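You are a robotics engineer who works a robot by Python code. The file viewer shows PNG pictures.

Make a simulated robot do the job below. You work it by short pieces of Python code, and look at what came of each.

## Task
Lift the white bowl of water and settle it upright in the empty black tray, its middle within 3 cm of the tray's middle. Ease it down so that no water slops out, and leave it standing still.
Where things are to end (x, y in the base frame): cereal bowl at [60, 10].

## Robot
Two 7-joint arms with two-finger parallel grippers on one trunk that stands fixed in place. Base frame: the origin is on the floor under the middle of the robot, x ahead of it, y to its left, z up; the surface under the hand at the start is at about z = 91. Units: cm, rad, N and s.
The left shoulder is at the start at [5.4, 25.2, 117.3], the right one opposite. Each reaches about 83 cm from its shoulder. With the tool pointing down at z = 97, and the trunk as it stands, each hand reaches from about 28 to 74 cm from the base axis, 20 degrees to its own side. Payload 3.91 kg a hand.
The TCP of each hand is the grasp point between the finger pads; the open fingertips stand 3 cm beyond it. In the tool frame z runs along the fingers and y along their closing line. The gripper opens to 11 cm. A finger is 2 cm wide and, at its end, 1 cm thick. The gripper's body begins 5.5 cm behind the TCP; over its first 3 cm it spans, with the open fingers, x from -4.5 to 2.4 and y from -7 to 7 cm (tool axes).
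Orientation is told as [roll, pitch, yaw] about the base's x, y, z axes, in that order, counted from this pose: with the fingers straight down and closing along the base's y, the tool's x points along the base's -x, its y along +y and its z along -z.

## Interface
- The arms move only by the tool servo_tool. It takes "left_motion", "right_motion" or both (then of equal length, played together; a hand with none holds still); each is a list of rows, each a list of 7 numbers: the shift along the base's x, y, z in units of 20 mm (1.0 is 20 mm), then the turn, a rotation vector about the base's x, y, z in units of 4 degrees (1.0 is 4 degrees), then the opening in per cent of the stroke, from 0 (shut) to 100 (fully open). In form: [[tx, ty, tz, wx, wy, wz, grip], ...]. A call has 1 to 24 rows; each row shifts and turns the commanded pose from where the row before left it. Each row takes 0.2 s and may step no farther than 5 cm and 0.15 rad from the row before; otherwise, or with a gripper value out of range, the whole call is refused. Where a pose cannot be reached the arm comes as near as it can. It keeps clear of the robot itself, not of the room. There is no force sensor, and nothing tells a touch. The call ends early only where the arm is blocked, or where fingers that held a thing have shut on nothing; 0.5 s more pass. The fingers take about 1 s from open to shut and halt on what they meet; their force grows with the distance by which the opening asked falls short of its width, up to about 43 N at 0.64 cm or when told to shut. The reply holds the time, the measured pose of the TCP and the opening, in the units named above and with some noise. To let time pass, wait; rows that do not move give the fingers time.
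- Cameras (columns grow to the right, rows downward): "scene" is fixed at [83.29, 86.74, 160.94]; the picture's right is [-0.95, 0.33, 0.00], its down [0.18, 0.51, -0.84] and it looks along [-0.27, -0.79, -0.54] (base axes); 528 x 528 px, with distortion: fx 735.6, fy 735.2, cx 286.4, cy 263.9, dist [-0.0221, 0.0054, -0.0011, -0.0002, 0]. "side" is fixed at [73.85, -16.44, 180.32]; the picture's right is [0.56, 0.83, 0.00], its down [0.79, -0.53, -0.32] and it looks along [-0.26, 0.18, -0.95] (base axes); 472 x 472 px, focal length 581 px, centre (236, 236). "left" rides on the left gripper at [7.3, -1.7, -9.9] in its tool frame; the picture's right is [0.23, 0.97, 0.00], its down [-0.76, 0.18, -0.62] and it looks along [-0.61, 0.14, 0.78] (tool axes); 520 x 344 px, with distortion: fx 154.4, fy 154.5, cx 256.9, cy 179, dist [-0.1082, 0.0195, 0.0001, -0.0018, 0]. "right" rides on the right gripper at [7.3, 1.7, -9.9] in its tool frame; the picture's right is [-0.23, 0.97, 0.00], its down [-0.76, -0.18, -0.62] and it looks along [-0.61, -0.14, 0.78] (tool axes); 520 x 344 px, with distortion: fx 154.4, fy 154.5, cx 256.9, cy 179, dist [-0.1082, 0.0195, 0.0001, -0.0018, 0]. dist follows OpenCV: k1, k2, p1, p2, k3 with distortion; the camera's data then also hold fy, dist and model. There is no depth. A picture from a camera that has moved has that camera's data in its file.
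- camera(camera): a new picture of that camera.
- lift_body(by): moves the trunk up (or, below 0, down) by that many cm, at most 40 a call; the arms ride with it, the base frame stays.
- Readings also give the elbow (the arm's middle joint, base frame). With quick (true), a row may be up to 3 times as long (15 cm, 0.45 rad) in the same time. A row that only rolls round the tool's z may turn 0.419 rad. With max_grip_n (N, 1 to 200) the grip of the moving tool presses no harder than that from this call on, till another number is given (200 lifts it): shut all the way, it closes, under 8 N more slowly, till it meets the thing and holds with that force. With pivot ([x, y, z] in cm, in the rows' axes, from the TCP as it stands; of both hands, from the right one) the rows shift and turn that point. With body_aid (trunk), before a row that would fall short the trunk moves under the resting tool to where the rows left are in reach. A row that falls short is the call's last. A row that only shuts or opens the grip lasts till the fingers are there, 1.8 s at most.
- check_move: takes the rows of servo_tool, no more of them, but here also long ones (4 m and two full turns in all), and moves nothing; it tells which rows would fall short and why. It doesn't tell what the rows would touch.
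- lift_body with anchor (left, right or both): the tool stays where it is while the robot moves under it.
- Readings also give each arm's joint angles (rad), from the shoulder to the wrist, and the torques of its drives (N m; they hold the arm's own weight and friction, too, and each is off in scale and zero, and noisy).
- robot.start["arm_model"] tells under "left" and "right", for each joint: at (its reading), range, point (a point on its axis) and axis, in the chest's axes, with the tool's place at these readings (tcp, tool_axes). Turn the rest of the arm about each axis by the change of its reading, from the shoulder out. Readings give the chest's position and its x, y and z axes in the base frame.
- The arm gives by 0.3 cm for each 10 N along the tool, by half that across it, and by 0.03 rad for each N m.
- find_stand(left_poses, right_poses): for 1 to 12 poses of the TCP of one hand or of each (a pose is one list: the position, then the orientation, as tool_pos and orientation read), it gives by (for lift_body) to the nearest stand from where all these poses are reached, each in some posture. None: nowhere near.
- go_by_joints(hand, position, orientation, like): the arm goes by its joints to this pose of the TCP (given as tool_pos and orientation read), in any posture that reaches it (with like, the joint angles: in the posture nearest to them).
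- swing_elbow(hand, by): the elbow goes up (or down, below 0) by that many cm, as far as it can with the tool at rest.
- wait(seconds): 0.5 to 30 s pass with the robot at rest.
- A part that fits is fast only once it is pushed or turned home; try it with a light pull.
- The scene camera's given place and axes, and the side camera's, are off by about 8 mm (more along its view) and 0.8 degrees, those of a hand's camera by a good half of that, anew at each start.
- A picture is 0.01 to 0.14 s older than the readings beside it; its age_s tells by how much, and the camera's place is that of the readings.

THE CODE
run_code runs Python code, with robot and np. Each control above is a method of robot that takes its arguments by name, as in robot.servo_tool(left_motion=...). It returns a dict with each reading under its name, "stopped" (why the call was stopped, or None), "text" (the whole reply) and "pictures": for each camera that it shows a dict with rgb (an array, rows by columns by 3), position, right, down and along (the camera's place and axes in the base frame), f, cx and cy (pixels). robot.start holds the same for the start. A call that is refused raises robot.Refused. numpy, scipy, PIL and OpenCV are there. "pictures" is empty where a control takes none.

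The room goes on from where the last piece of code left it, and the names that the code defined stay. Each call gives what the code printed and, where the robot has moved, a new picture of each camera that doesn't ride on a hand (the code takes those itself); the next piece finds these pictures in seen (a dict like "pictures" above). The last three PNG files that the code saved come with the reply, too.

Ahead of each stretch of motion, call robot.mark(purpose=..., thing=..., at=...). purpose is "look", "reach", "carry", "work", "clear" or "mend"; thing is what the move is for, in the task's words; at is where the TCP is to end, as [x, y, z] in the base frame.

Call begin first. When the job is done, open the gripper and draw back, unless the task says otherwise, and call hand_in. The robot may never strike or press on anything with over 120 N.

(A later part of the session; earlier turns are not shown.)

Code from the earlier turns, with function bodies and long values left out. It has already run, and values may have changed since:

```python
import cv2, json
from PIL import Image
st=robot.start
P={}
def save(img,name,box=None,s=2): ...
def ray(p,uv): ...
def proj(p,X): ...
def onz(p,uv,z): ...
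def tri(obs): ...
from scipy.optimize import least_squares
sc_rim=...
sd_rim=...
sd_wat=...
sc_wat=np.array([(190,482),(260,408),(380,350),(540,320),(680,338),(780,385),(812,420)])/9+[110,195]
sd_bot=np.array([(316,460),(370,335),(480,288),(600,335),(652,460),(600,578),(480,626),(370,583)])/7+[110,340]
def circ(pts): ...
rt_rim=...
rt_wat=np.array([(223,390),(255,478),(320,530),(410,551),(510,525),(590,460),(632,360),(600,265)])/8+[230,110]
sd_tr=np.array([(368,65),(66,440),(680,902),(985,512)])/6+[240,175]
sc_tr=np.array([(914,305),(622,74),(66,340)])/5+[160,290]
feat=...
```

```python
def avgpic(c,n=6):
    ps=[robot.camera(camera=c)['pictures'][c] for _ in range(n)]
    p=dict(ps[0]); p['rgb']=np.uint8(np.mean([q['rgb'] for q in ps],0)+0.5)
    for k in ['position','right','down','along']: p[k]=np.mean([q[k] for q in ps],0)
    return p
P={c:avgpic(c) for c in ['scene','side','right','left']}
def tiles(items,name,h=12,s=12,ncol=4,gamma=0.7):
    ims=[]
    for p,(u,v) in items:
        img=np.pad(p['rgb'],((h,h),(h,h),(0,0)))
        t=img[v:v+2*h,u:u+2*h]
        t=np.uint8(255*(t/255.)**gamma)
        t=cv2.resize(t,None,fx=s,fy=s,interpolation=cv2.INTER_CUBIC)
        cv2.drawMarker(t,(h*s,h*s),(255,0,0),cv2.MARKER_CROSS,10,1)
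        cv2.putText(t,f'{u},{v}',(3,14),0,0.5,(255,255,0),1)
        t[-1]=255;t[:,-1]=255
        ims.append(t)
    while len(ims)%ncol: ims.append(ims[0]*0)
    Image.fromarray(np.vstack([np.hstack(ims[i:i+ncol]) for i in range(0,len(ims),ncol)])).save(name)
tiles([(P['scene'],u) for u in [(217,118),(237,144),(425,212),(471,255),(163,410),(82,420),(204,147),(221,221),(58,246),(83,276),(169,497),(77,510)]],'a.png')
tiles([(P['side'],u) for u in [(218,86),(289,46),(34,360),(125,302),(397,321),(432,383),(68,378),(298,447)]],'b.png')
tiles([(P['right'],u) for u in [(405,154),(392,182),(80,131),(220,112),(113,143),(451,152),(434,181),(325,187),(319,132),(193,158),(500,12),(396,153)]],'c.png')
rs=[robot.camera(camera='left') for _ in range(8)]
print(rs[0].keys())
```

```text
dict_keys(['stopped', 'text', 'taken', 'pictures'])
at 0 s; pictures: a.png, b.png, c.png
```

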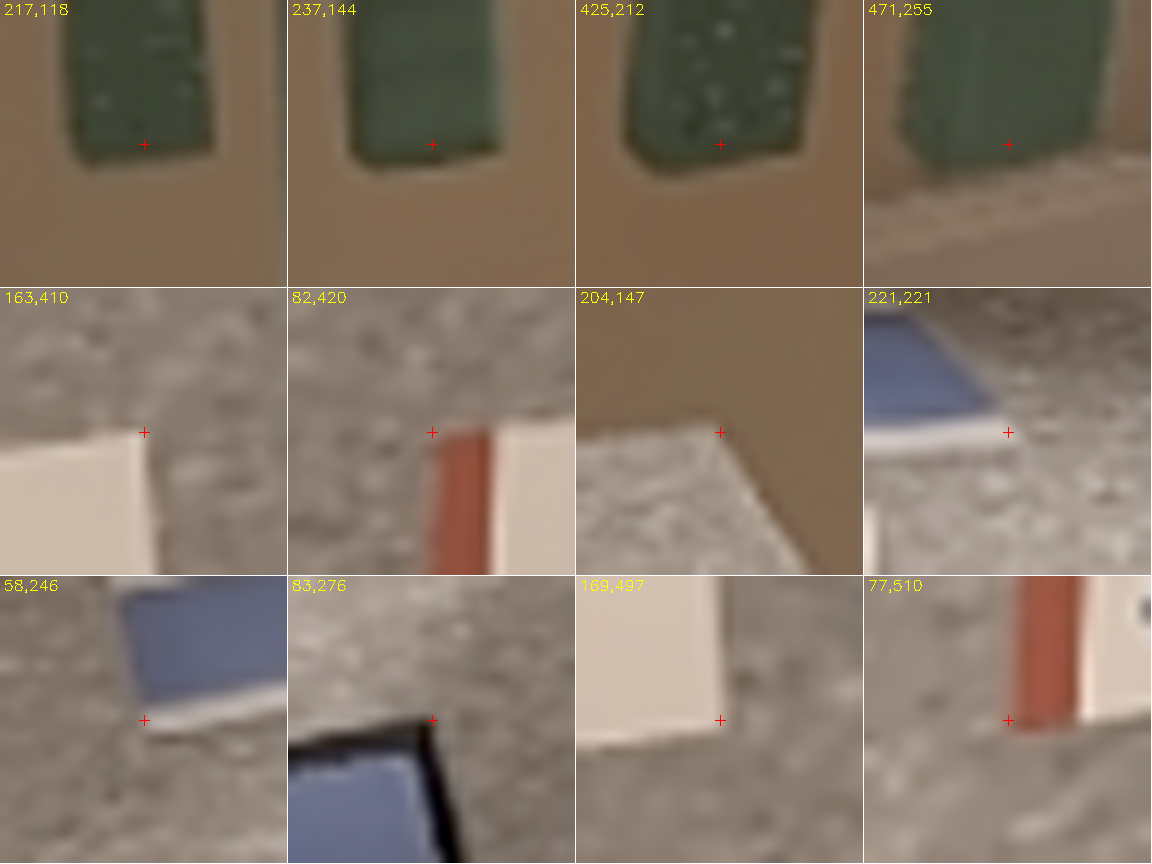

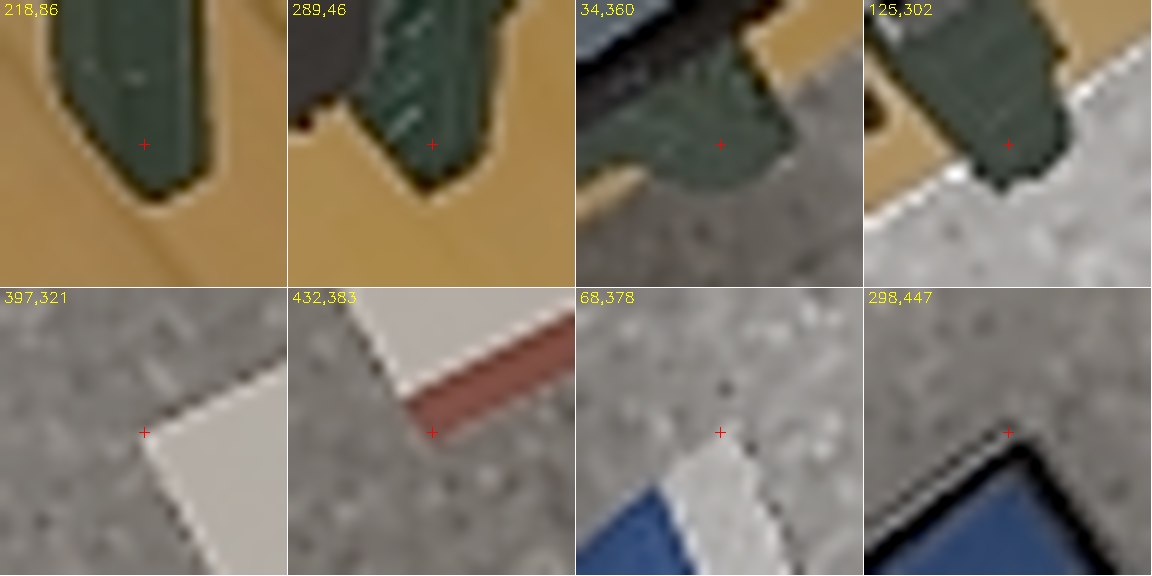

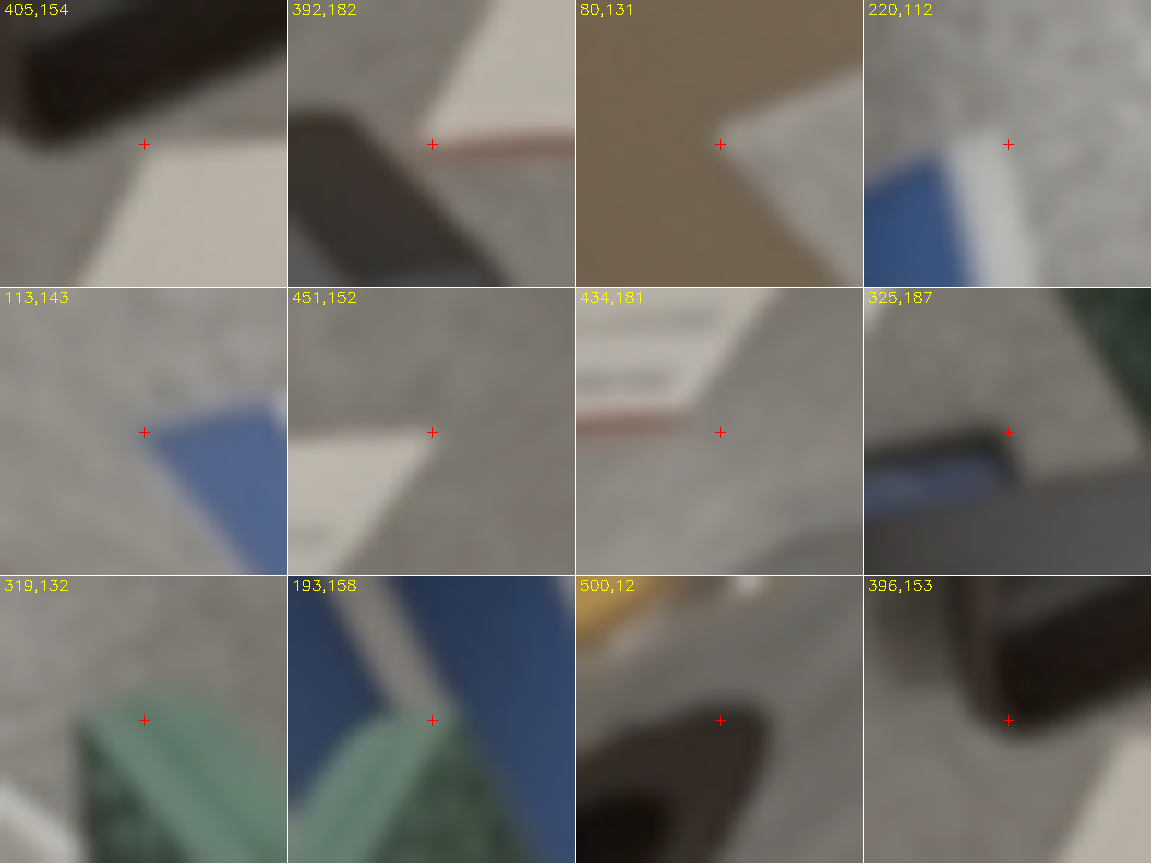

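```python
from scipy.spatial.transform import Rotation as Ro
def adj(p,d):
    # d: shift and turn in the camera's own axes
    B=np.stack([p['right'],p['down'],p['along']],1)
    q=dict(p); q['position']=p['position']+B@d[:3]
    B2=B@Ro.from_rotvec(d[3:6]).as_matrix()
    q['right'],q['down'],q['along']=B2.T
    return q
L=np.array(st['left_tool_pos']);R0=np.array(st['right_tool_pos'])
known=[('scene',R0+[0,-5.5,-3],(217.5,119.4)),('scene',R0+[0,6.5,-3],(237.2,145.5)),('scene',L+[0,-5.5,-3],(425.7,213.8)),('scene',L+[0,6.5,-3],(471.7,256.4)),
('side',L+[1,-6,-3],(221,89.7)),('side',L+[1,6,-3],(290.9,49.2)),('side',R0+[1,-6,-3],(37.3,362.2)),('side',R0+[1,6,-3],(127.3,304.5)),
('right',R0+[-1,5.5,-3],(313.8,131.3)),('right',R0+[-1,-5.5,-3],(195,156.8))]
tie={'c1':([('scene',(163,409.8)),('side',(396.8,321.2)),('right',(405.2,154))],0.03),
'c2':([('scene',(82.4,420.2)),('side',(432.2,384.3)),('right',(390.5,183.6))],0.03),
'c3':([('scene',(169.4,497.7)),('right',(451.8,151.6))],0.03),
'c4':([('scene',(77.3,511)),('right',(430.8,180.4))],0.03),
'tc':([('scene',(203.7,146.2)),('right',(79.3,130))],0),
'tw':([('scene',(222,222)),('side',(68.5,377.5)),('right',(219.8,110.4))],0.2),
'ink':([('scene',(83,275.8)),('side',(298.8,446))],None)}
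names=list(tie)
X0=[tri([(P[c],u) for c,u in tie[n][0]])[0] for n in names]
cams=['scene','side','right']
sig={'scene':[.45,.45,.8]+[.008]*3,'side':[.45,.45,.8]+[.008]*3,'right':[.27,.27,.4]+[.005]*3}
def circres(p,uv,c,r,z):
    q=onz(p,uv,z); d=q[:,:2]-c; n=np.linalg.norm(d,axis=1); e=d/n[:,None]
    a=proj(p,np.c_[c+e*r,np.full(len(e),z)]); t=proj(p,np.c_[c+e*r+0.01*np.c_[-e[:,1],e[:,0]],np.full(len(e),z)])-a
    t/=np.linalg.norm(t,axis=1,keepdims=True)
    return (uv-a)[:,0]*t[:,1]-(uv-a)[:,1]*t[:,0]
extra=[]
def res(x):
    C={c:adj(P[c],x[6*i:6*i+6]) for i,c in enumerate(cams)}
    r=[x[6*i:6*i+6]/sig[c] for i,c in enumerate(cams)]
    bx,by,rr,zr,rw,zw,zt=x[18:25]
    for c,X,u in known: r.append((proj(C[c],X)[0]-u)/(0.9 if c!='right' else 1.5))
    for i,n in enumerate(names):
        X=x[25+3*i:28+3*i]
        for c,u in tie[n][0]: r.append((proj(C[c],X)[0]-u)/0.6)
        if tie[n][1] is not None: r.append([(X[2]-zt-tie[n][1])/0.1])
    for c,u in [('scene',sc_rim),('side',sd_rim),('right',rt_rim)]: r.append(circres(C[c],u,x[18:20],rr,zr)/0.8)
    for c,u in [('scene',sc_wat),('side',sd_wat),('right',rt_wat)]: r.append(circres(C[c],u,x[18:20],rw,zw)/0.8)
    for p,kind,u in extra:
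        q=adj(p,x[12:18])
        r.append(circres(q,u,x[18:20],*((rr,zr) if kind=='rim' else (rw,zw)))/1.0)
    r.append([(zt-91)/0.5])
    return np.concatenate(r)
x0=np.r_[np.zeros(18),66.2,-21.7,7.5,97.5,6,94.4,91,np.ravel(X0)]
s=least_squares(res,x0);x=s.x
sd=np.sqrt(np.diag(np.linalg.inv(s.jac.T@s.jac)))
print(s.cost,len(s.fun));print(x[18:25],sd[18:25]);print(s.fun[:18]);print(s.fun[18:])
D={c:x[6*i:6*i+6] for i,c in enumerate(cams)}
C={c:adj(P[c],D[c]) for c in cams}
for i in range(3): print(tri([(C['scene'],sc_tr[i]),(C['side'],sd_tr[i])]))
```

```text
50.49889243162712 152
[ 66.3  -21.78   7.53  97.39   6.05  94.2   90.77] [0.08 0.08 0.03 0.12 0.04 0.15 0.15]
[ 0.32  1.05  1.08  0.24  0.96  0.87  0.36  0.34 -1.04  0.16 -0.48  0.54
  0.5   1.38  0.98  0.59  0.55  0.02]
[-0.08 -0.54 -0.1  -0.21  0.18  0.13 -0.1   0.31  0.53  0.08 -0.29 -0.1
  0.72 -0.24 -0.47  0.25 -0.65  0.32  0.4   0.11 -0.78  0.21 -1.02 -0.27
  1.36  0.33 -0.36 -1.2   0.06 -0.51 -1.05 -0.35 -0.67  0.25  0.03 -0.11
  0.23  0.31 -0.32  0.13  0.31 -0.84 -0.32  0.78 -0.32 -0.4   0.19 -0.46
 -0.06  0.47 -0.72  1.34 -0.02 -1.47  0.27 -0.4   4.84 -0.44  2.22  3.52
  0.75  0.93 -0.07 -0.59 -0.71 -0.82  0.17 -0.12 -0.19 -1.32 -0.88 -0.45
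  0.21  0.55  0.42  0.83  0.22  0.04 -0.22  0.02  0.35  0.06  1.15  1.19
 -0.04 -0.37 -0.42 -0.55 -0.47 -0.36  1.51  1.13  0.18 -0.28 -0.97 -1.4
 -1.35 -0.17  1.46 -0.42 -0.06  0.49 -0.87 -1.42 -1.39  0.25 -0.35  0.42
  0.08 -0.73 -0.32 -0.05  0.1   0.2  -0.03 -0.34  0.16 -0.14  0.7  -0.35
 -1.23 -0.65 -0.46  0.21  0.75  0.75  0.74  0.36 -0.23  0.14  0.42  0.
  0.63 -0.47]
(array([48.56, 13.28, 93.89]), [array([ 0.2, -0. ]), array([0.1, 0.1])])
(array([52.74,  0.38, 94.14]), [array([-0.1,  0.1]), array([-0. , -0.1])])
(array([71.33,  6.34, 93.58]), [array([-0.1,  0. ]), array([-0. , -0.1])])
at 0 s; pictures: none, as the robot has not moved
```

```python
bc=x[18:20].copy();RR,ZR,RW,ZW,ZT=x[20:25]
box=(110,200,220,285);S=10
im=cv2.resize(np.uint8(255*(P['scene']['rgb'][box[1]:box[3],box[0]:box[2]]/255.)**0.8),None,fx=S,fy=S,interpolation=cv2.INTER_CUBIC)
Image.fromarray(im).save('a.png')
th=np.linspace(0,2*np.pi,200)
def ring(c,r,z): return np.c_[c[0]+r*np.cos(th),c[1]+r*np.sin(th),np.full(len(th),z)]
for r,z in [(7.53,97.3),(7.25,96.4),(6.9,95.4),(6.4,94.2),(5.7,93),(4.9,92),(3.6,91)]:
    uv=(proj(C['scene'],ring(bc,r,z))-box[:2])*S
    cv2.polylines(im,[np.int32(uv)],True,(255,0,0),1)
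Image.fromarray(im).save('b.png')
RB=np.diag([-1.,1,-1])
def toolR(o): return Ro.from_euler('xyz',o).as_matrix()@RB
def ori(Rm): return Ro.from_matrix(Rm@RB).as_euler('xyz')
def graspR(yaw,tilt): return (Ro.from_euler('z',yaw,degrees=True)*Ro.from_euler('x',tilt,degrees=True)).as_matrix()@RB
def row(p0,Ra,p1,Rb,g):
    return list((np.array(p1)-p0)/2)+list(np.degrees(Ro.from_matrix(Rb@Ra.T).as_rotvec())/4)+[g]
for yaw in [0,-30,-45,-60,-75]:
    Rg=graspR(yaw,19); e=-np.array([-np.sin(np.radians(yaw)),np.cos(np.radians(yaw)),0])
    g=np.r_[bc,97.8]+e*7.5; pl=np.r_[60,9.8,98]+e*7.5
    pts=[(R0,RB),(g-Rg[:,2]*7,Rg),(g,Rg),(g+[0,0,6],Rg),(pl+[0,0,6],Rg),(pl,Rg),(pl-Rg[:,2]*10,Rg)]
    rows=[row(*pts[i],*pts[i+1],40) for i in range(len(pts)-1)]
    print(yaw,g,Rg[:,2],robot.check_move(right_motion=rows))
```

```text
0 [ 66.3  -29.28  97.8 ] [ 0.    0.33 -0.95] {'stopped': None, 'text': 'every row is in reach', 'every row is in reach': '', 'pictures': {}}
-30 [ 62.55 -28.28  97.8 ] [ 0.16  0.28 -0.95] {'stopped': None, 'text': 'every row is in reach', 'every row is in reach': '', 'pictures': {}}
-45 [ 60.99 -27.09  97.8 ] [ 0.23  0.23 -0.95] {'stopped': None, 'text': 'every row is in reach', 'every row is in reach': '', 'pictures': {}}
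-60 [ 59.8  -25.53  97.8 ] [ 0.28  0.16 -0.95] {'stopped': None, 'text': 'every row is in reach', 'every row is in reach': '', 'pictures': {}}
-75 [ 59.05 -23.73  97.8 ] [ 0.31  0.08 -0.95] {'stopped': None, 'text': 'every row is in reach', 'every row is in reach': '', 'pictures': {}}
at 0 s; pictures: scene, side, a.png, b.png
```

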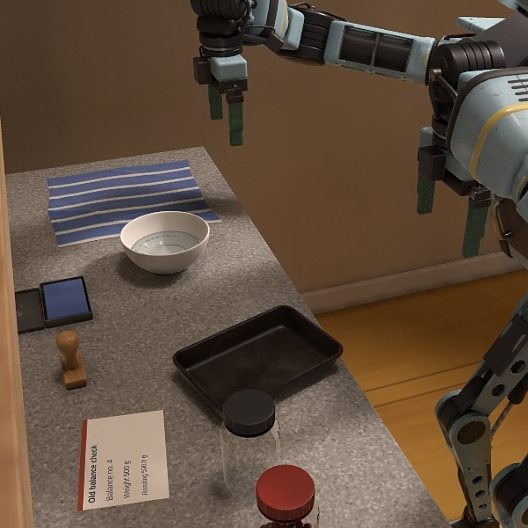

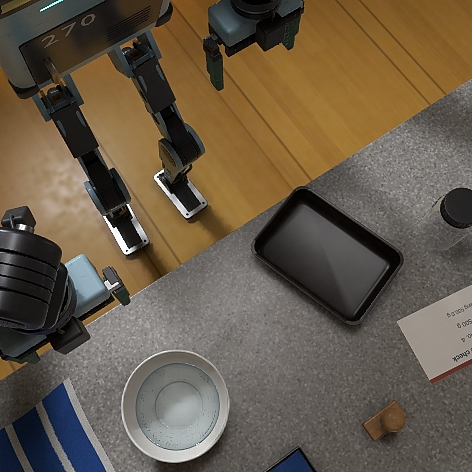

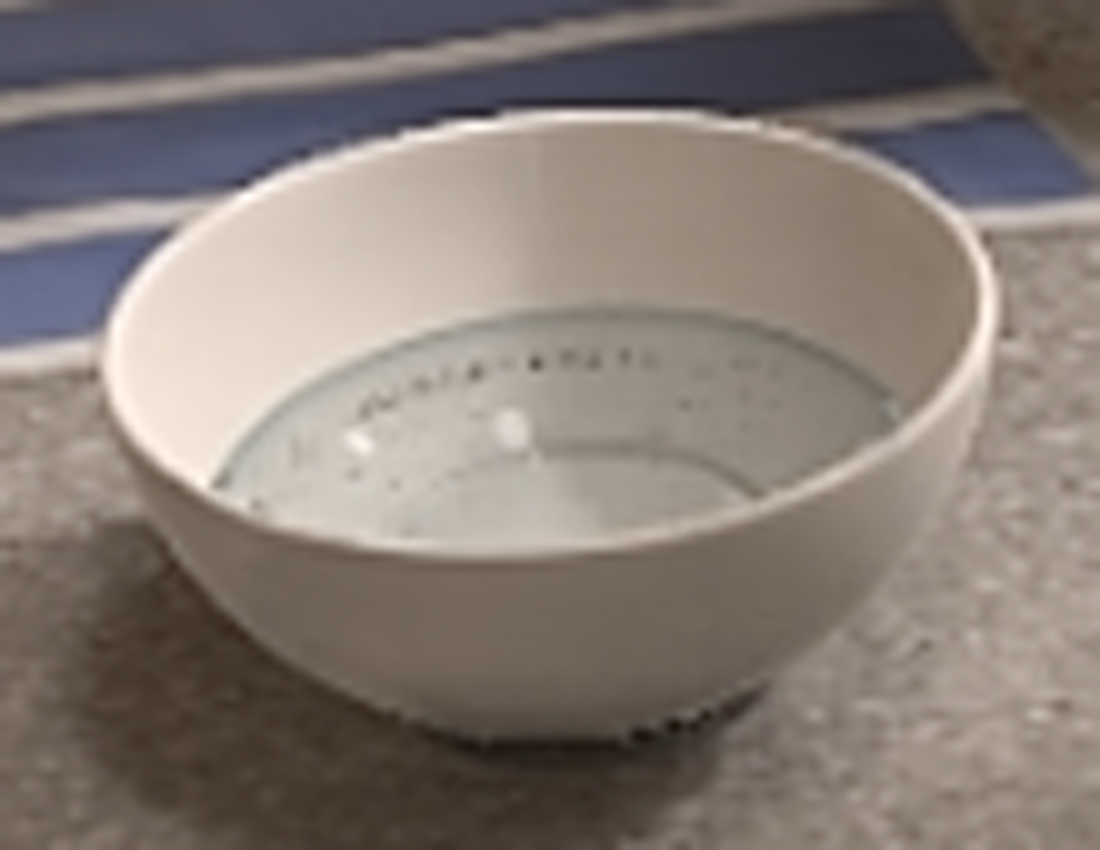

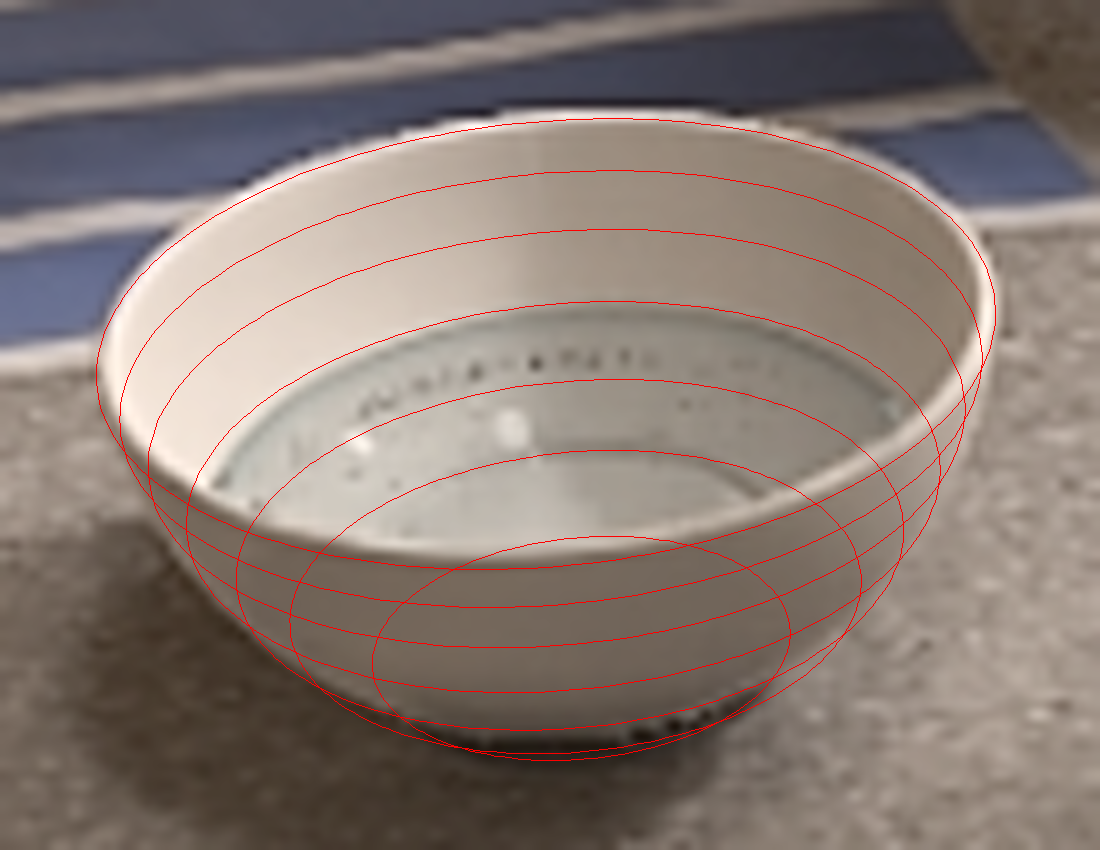

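```python
YAW,TILT=-55,18
Rg=graspR(YAW,TILT); e=-np.array([-np.sin(np.radians(YAW)),np.cos(np.radians(YAW)),0])
G=np.r_[bc,97.65]+e*7.4
cur={'p':R0.copy(),'R':RB.copy(),'g':100.}
def sm(t): return 0.5-0.5*np.cos(np.pi*np.clip(t,0,1))
def play(poses,**kw):
    rows=[];p,Rm=cur['p'],cur['R']
    for q,Rq,g in poses:
        rows.append([float(v) for v in row(p,Rm,q,Rq,g)]);p,Rm=np.array(q),Rq
    r=robot.servo_tool(right_motion=rows,**kw)
    cur.update(p=p,R=Rm,g=g)
    print(r['text']);print('asked',p,ori(Rm))
    return r
def line(p1,R1,g1,n):
    w=Ro.from_matrix(R1@cur['R'].T).as_rotvec()
    return [(cur['p']+(p1-cur['p'])*s,Ro.from_rotvec(w*s).as_matrix()@cur['R'],cur['g']+(g1-cur['g'])*s) for s in sm(np.arange(1,n+1)/n)]
robot.mark(purpose='reach',thing='white bowl of water',at=[float(v) for v in G])
r1=play(line(G-Rg[:,2]*5.5,Rg,36,13))
P1={c:avgpic(c,4) for c in ['scene','side','right']}
def overlay(p,d,rings,name,box=None,S=3,pts=()):
    q=adj(p,d)
    if box is None: box=(0,0,p['rgb'].shape[1],p['rgb'].shape[0])
    im=cv2.resize(np.uint8(255*(p['rgb'][box[1]:box[3],box[0]:box[2]]/255.)**0.8),None,fx=S,fy=S,interpolation=cv2.INTER_CUBIC)
    for X in rings:
        for u in ((proj(q,X)-box[:2])*S)[::3]: cv2.circle(im,tuple(int(v) for v in u),1,(255,0,0),-1)
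    for X in pts:
        cv2.polylines(im,[np.int32((proj(q,X)-box[:2])*S)],True,(255,255,0),1)
    Image.fromarray(im).save(name)
def tips(r):
    Rm=toolR(r['right_orientation']);p=np.array(r['right_tool_pos']);w=r['right_gripper_width']/2
    return [[p+Rm@np.array([dx,sy*(w+dy),3]) for dx,dy in [(-1,0),(1,0),(1,1),(-1,1)]] for sy in (-1,1)]
rg=[ring(bc,RR,ZR),ring(bc,RW,ZW)]
overlay(P1['right'],D['right'],rg,'a.png',(170,50,440,240),4,tips(r1))
overlay(P1['scene'],D['scene'],rg,'b.png',(100,130,260,290),6,tips(r1))
overlay(P1['side'],D['side'],rg,'c.png',(60,300,250,472),5,tips(r1))
```

```text
clock: 2.9
left_tool_pos: [34.16, 13.11, 113.23]
left_orientation: [0.002, -0.001, 0.0]
left_gripper_width: 11.0
left_joint angles: [2.131, 0.623, -1.216, 2.192, 1.946, -1.848, 1.644]
left_joint torques: [18.04, -0.13, 5.35, -2.31, 0.0, 0.07, 0.01]
left_elbow: [33.37, 42.57, 122.77]
right_tool_pos: [58.87, -26.81, 103.07]
right_orientation: [0.313, -0.003, -0.961]
right_gripper_width: 4.09
right_joint angles: [1.925, 0.855, -1.388, 1.593, -1.641, 1.408, -1.447]
right_joint torques: [18.24, 0.51, 9.1, -1.74, 0.26, -0.65, -0.04]
right_elbow: [29.65, -48.37, 116.71]
right joints allow a turn about the tool's z of: [4.363, -1.396]
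trunk travel left (down, up): [-43.3, 8.1]
chest position: [3.4, 0.05, 118.01]
chest axes: [[0.9199, 0.0, -0.3922], [0.0, 1.0, -0.0001], [0.3922, 0.0001, 0.9199]]
asked [ 58.84 -27.   102.88] [ 0.31  0.   -0.96]
at 3 s; pictures: scene, side, a.png, b.png, c.png
```

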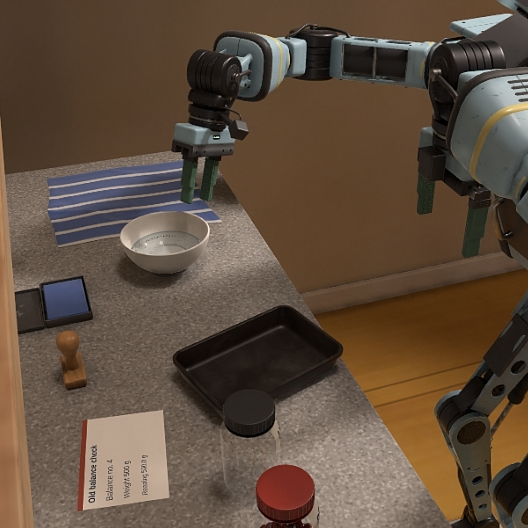

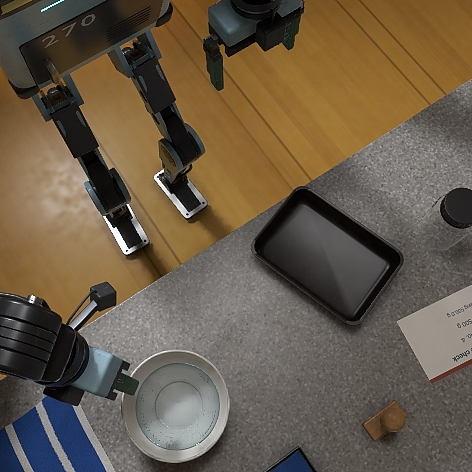

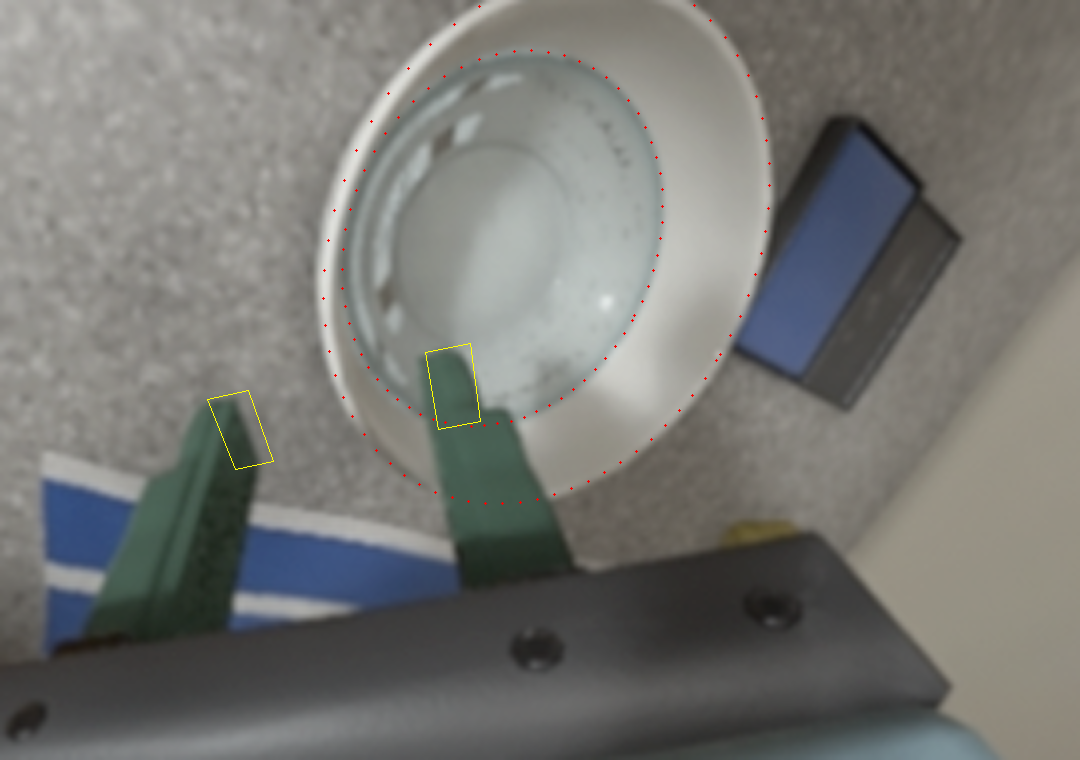

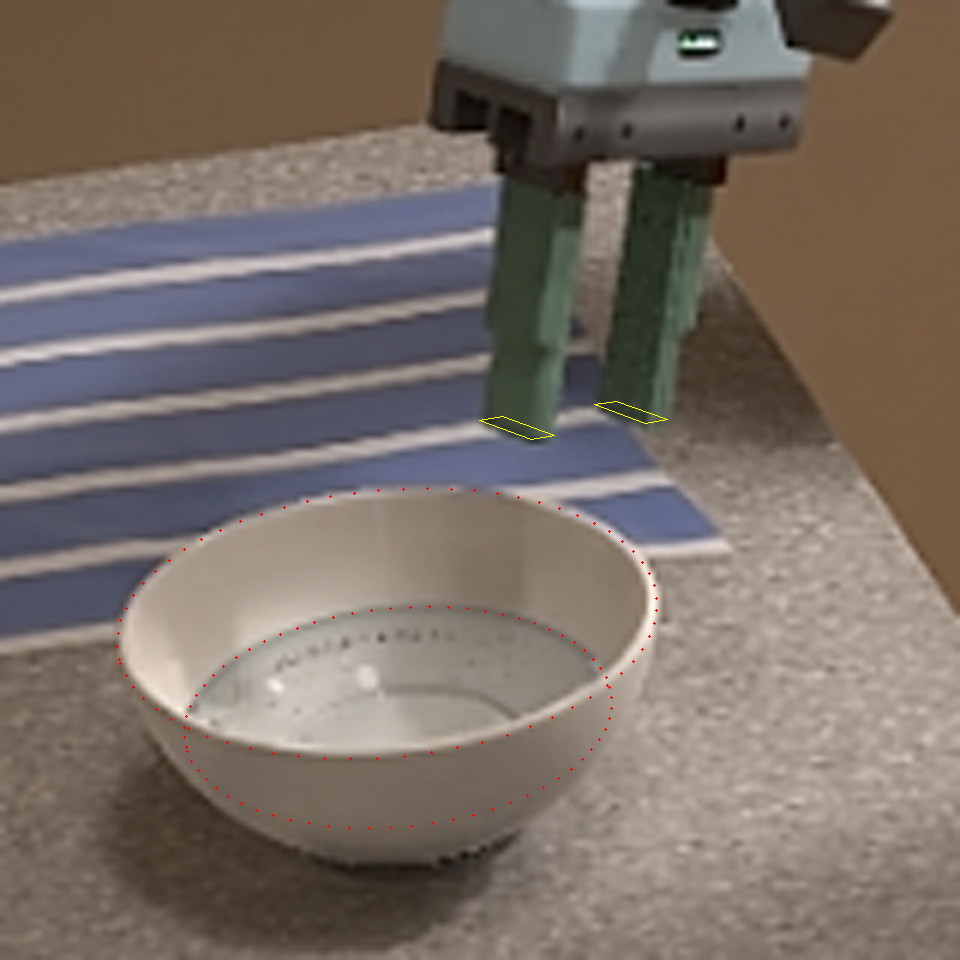

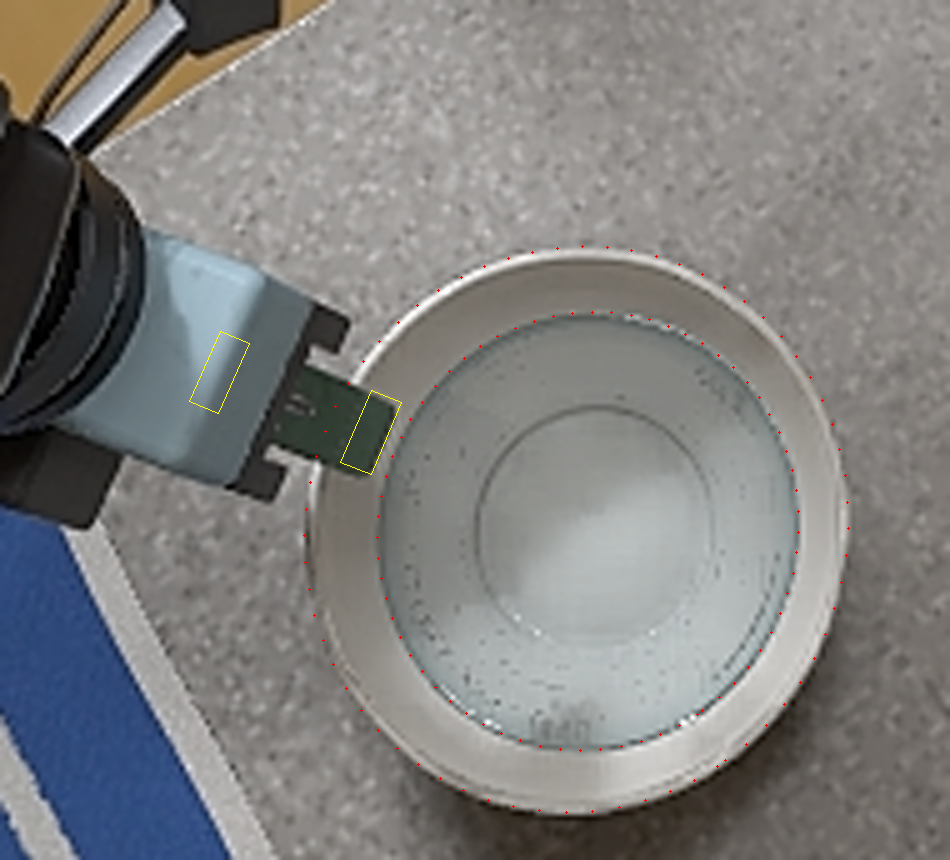

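```python
cur['p']=cur['p']+np.array([0.02,0.14,0.14])
r2=play(line(G,Rg,30,6))
P2={c:avgpic(c,4) for c in ['scene','side','right']}
overlay(P2['right'],D['right'],rg,'a.png',(170,0,470,240),4,tips(r2))
overlay(P2['scene'],D['scene'],rg,'b.png',(100,130,260,290),6,tips(r2))
overlay(P2['side'],D['side'],rg,'c.png',(60,300,250,472),5,tips(r2))
```

```text
clock: 4.6
left_tool_pos: [34.16, 13.09, 113.28]
left_orientation: [0.002, -0.001, 0.0]
left_gripper_width: 11.0
left_joint angles: [2.129, 0.623, -1.218, 2.192, 1.944, -1.847, 1.644]
left_joint torques: [17.17, 0.36, 4.84, -2.1, -0.1, 0.18, -0.03]
left_elbow: [33.79, 42.29, 123.13]
right_tool_pos: [60.22, -26.05, 97.55]
right_orientation: [0.312, -0.004, -0.961]
right_gripper_width: 3.5
right_joint angles: [1.847, 0.812, -1.435, 1.536, -1.695, 1.302, -1.461]
right_joint torques: [18.96, 1.02, 8.72, -1.45, 0.33, -0.66, -0.06]
right_elbow: [30.41, -47.12, 114.78]
right joints allow a turn about the tool's z of: [4.538, -1.396]
trunk travel left (down, up): [-43.3, 8.1]
chest position: [3.58, -0.03, 118.21]
chest axes: [[0.9206, 0.0, -0.3905], [0.0, 1.0, 0.0], [0.3905, 0.0, 0.9206]]
asked [ 60.23 -26.03  97.65] [ 0.31  0.   -0.96]
at 5 s; pictures: scene, side, a.png, b.png, c.png
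```

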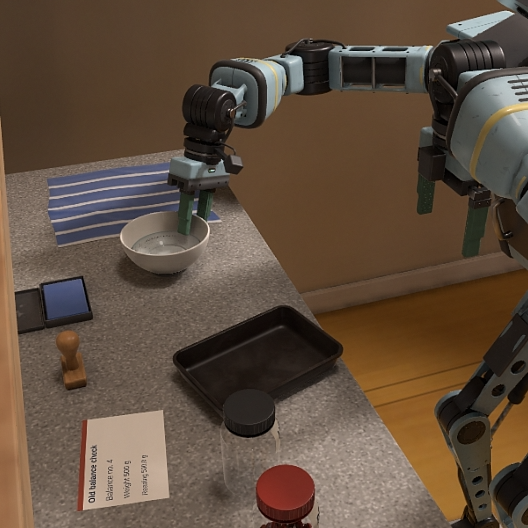

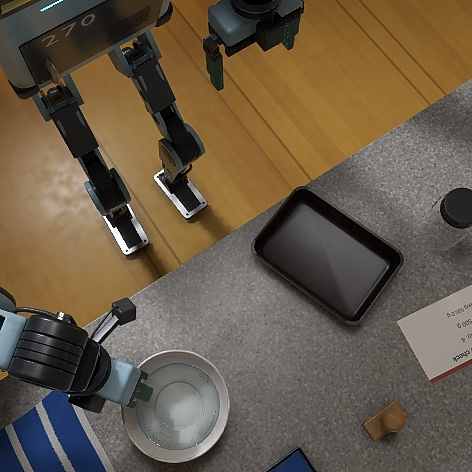

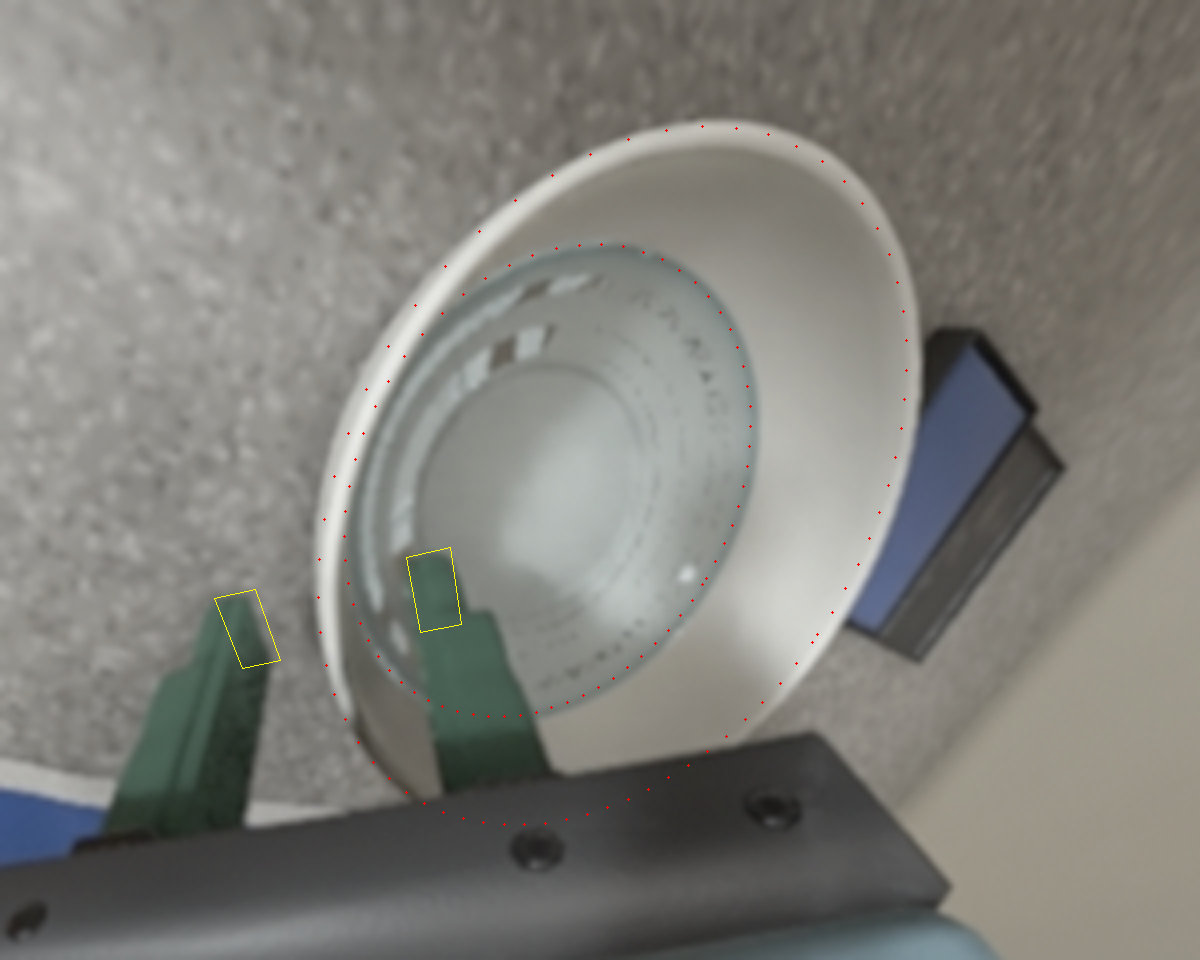

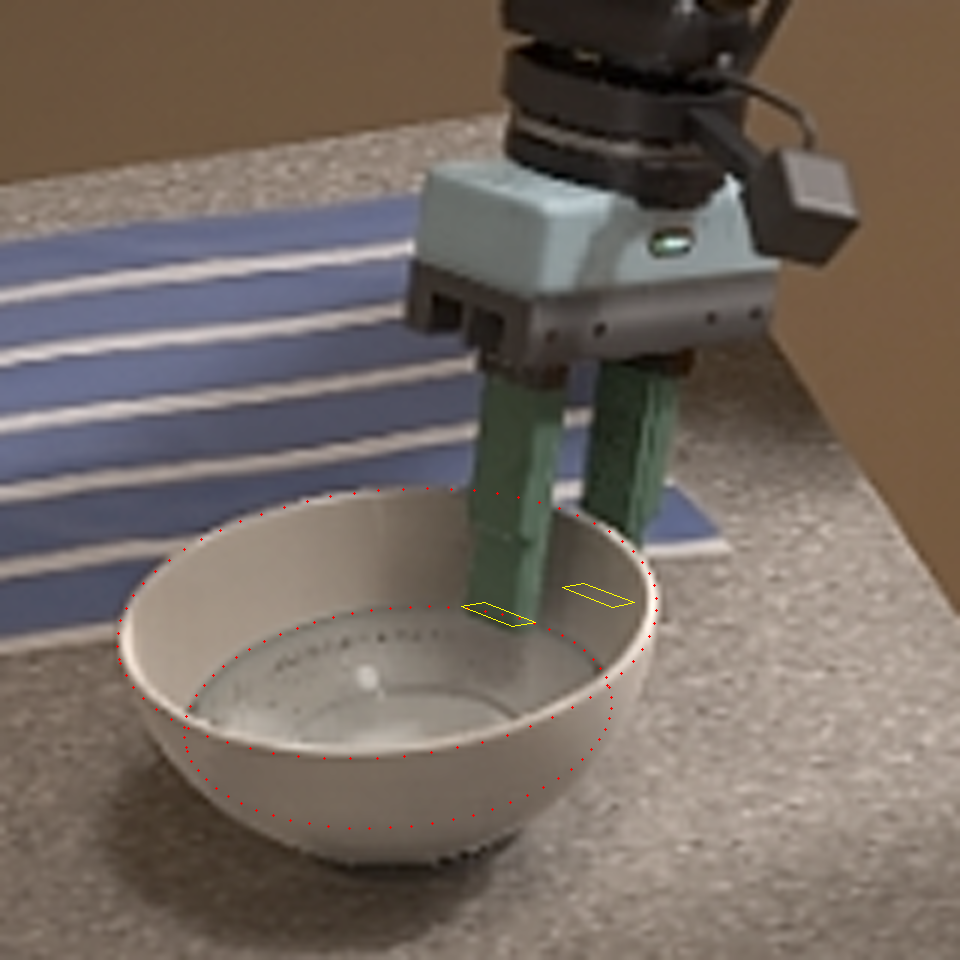

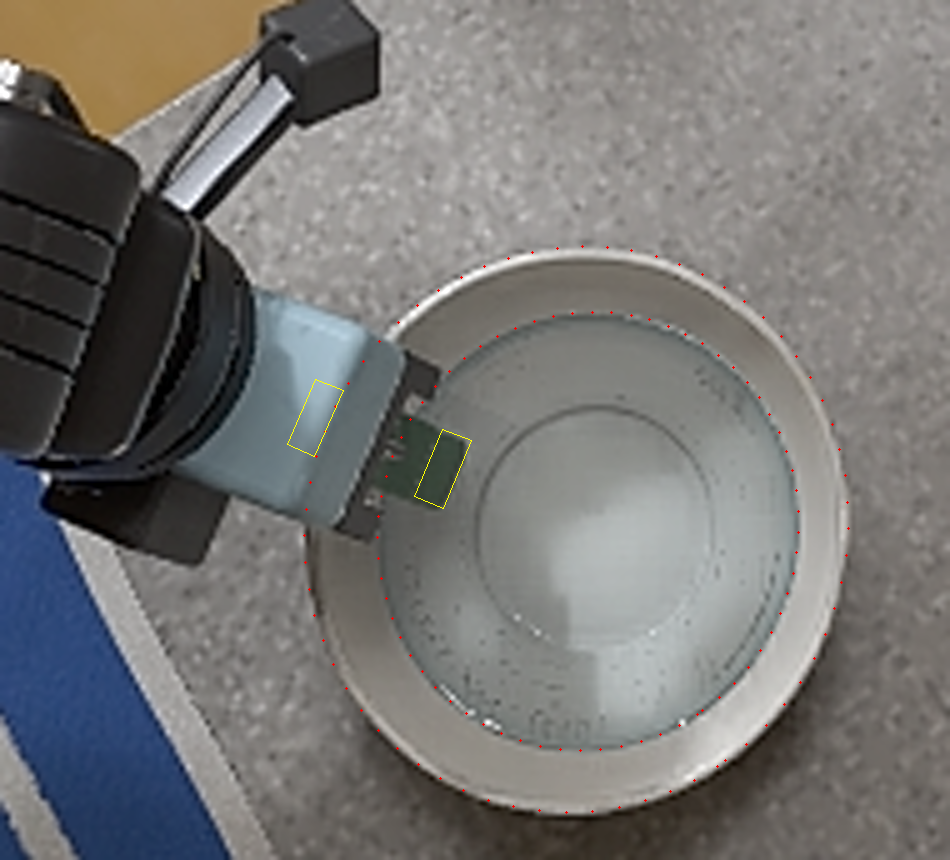

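```python
r3=play([(G,Rg,g) for g in (18,9,0)])
P3={c:avgpic(c,4) for c in ['scene','side','right']}
overlay(P3['right'],D['right'],rg,'a.png',(170,0,470,240),4,tips(r3))
overlay(P3['scene'],D['scene'],rg,'b.png',(100,130,260,290),6,tips(r3))
overlay(P3['side'],D['side'],rg,'c.png',(60,300,250,472),5,tips(r3))
```

```text
clock: 5.8
left_tool_pos: [34.19, 13.12, 113.23]
left_orientation: [0.002, -0.001, 0.0]
left_gripper_width: 11.0
left_joint angles: [2.129, 0.625, -1.218, 2.192, 1.944, -1.847, 1.644]
left_joint torques: [18.06, -0.12, 5.3, -2.29, 0.02, 0.07, 0.01]
left_elbow: [33.45, 42.62, 122.93]
right_tool_pos: [60.19, -26.07, 97.51]
right_orientation: [0.316, -0.001, -0.956]
right_gripper_width: 1.11
right_joint angles: [1.845, 0.815, -1.433, 1.538, -1.693, 1.299, -1.47]
right_joint torques: [19.17, 1.08, 9.03, -1.98, 0.23, -0.31, -0.04]
right_elbow: [30.28, -47.41, 114.44]
right joints allow a turn about the tool's z of: [4.538, -1.396]
trunk travel left (down, up): [-43.3, 8.1]
chest position: [3.61, -0.02, 118.2]
chest axes: [[0.9205, 0.0, -0.3908], [0.0, 1.0, -0.0001], [0.3908, 0.0001, 0.9205]]
asked [ 60.23 -26.03  97.65] [ 0.31  0.   -0.96]
at 6 s; pictures: scene, side, a.png, b.png, c.png
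```

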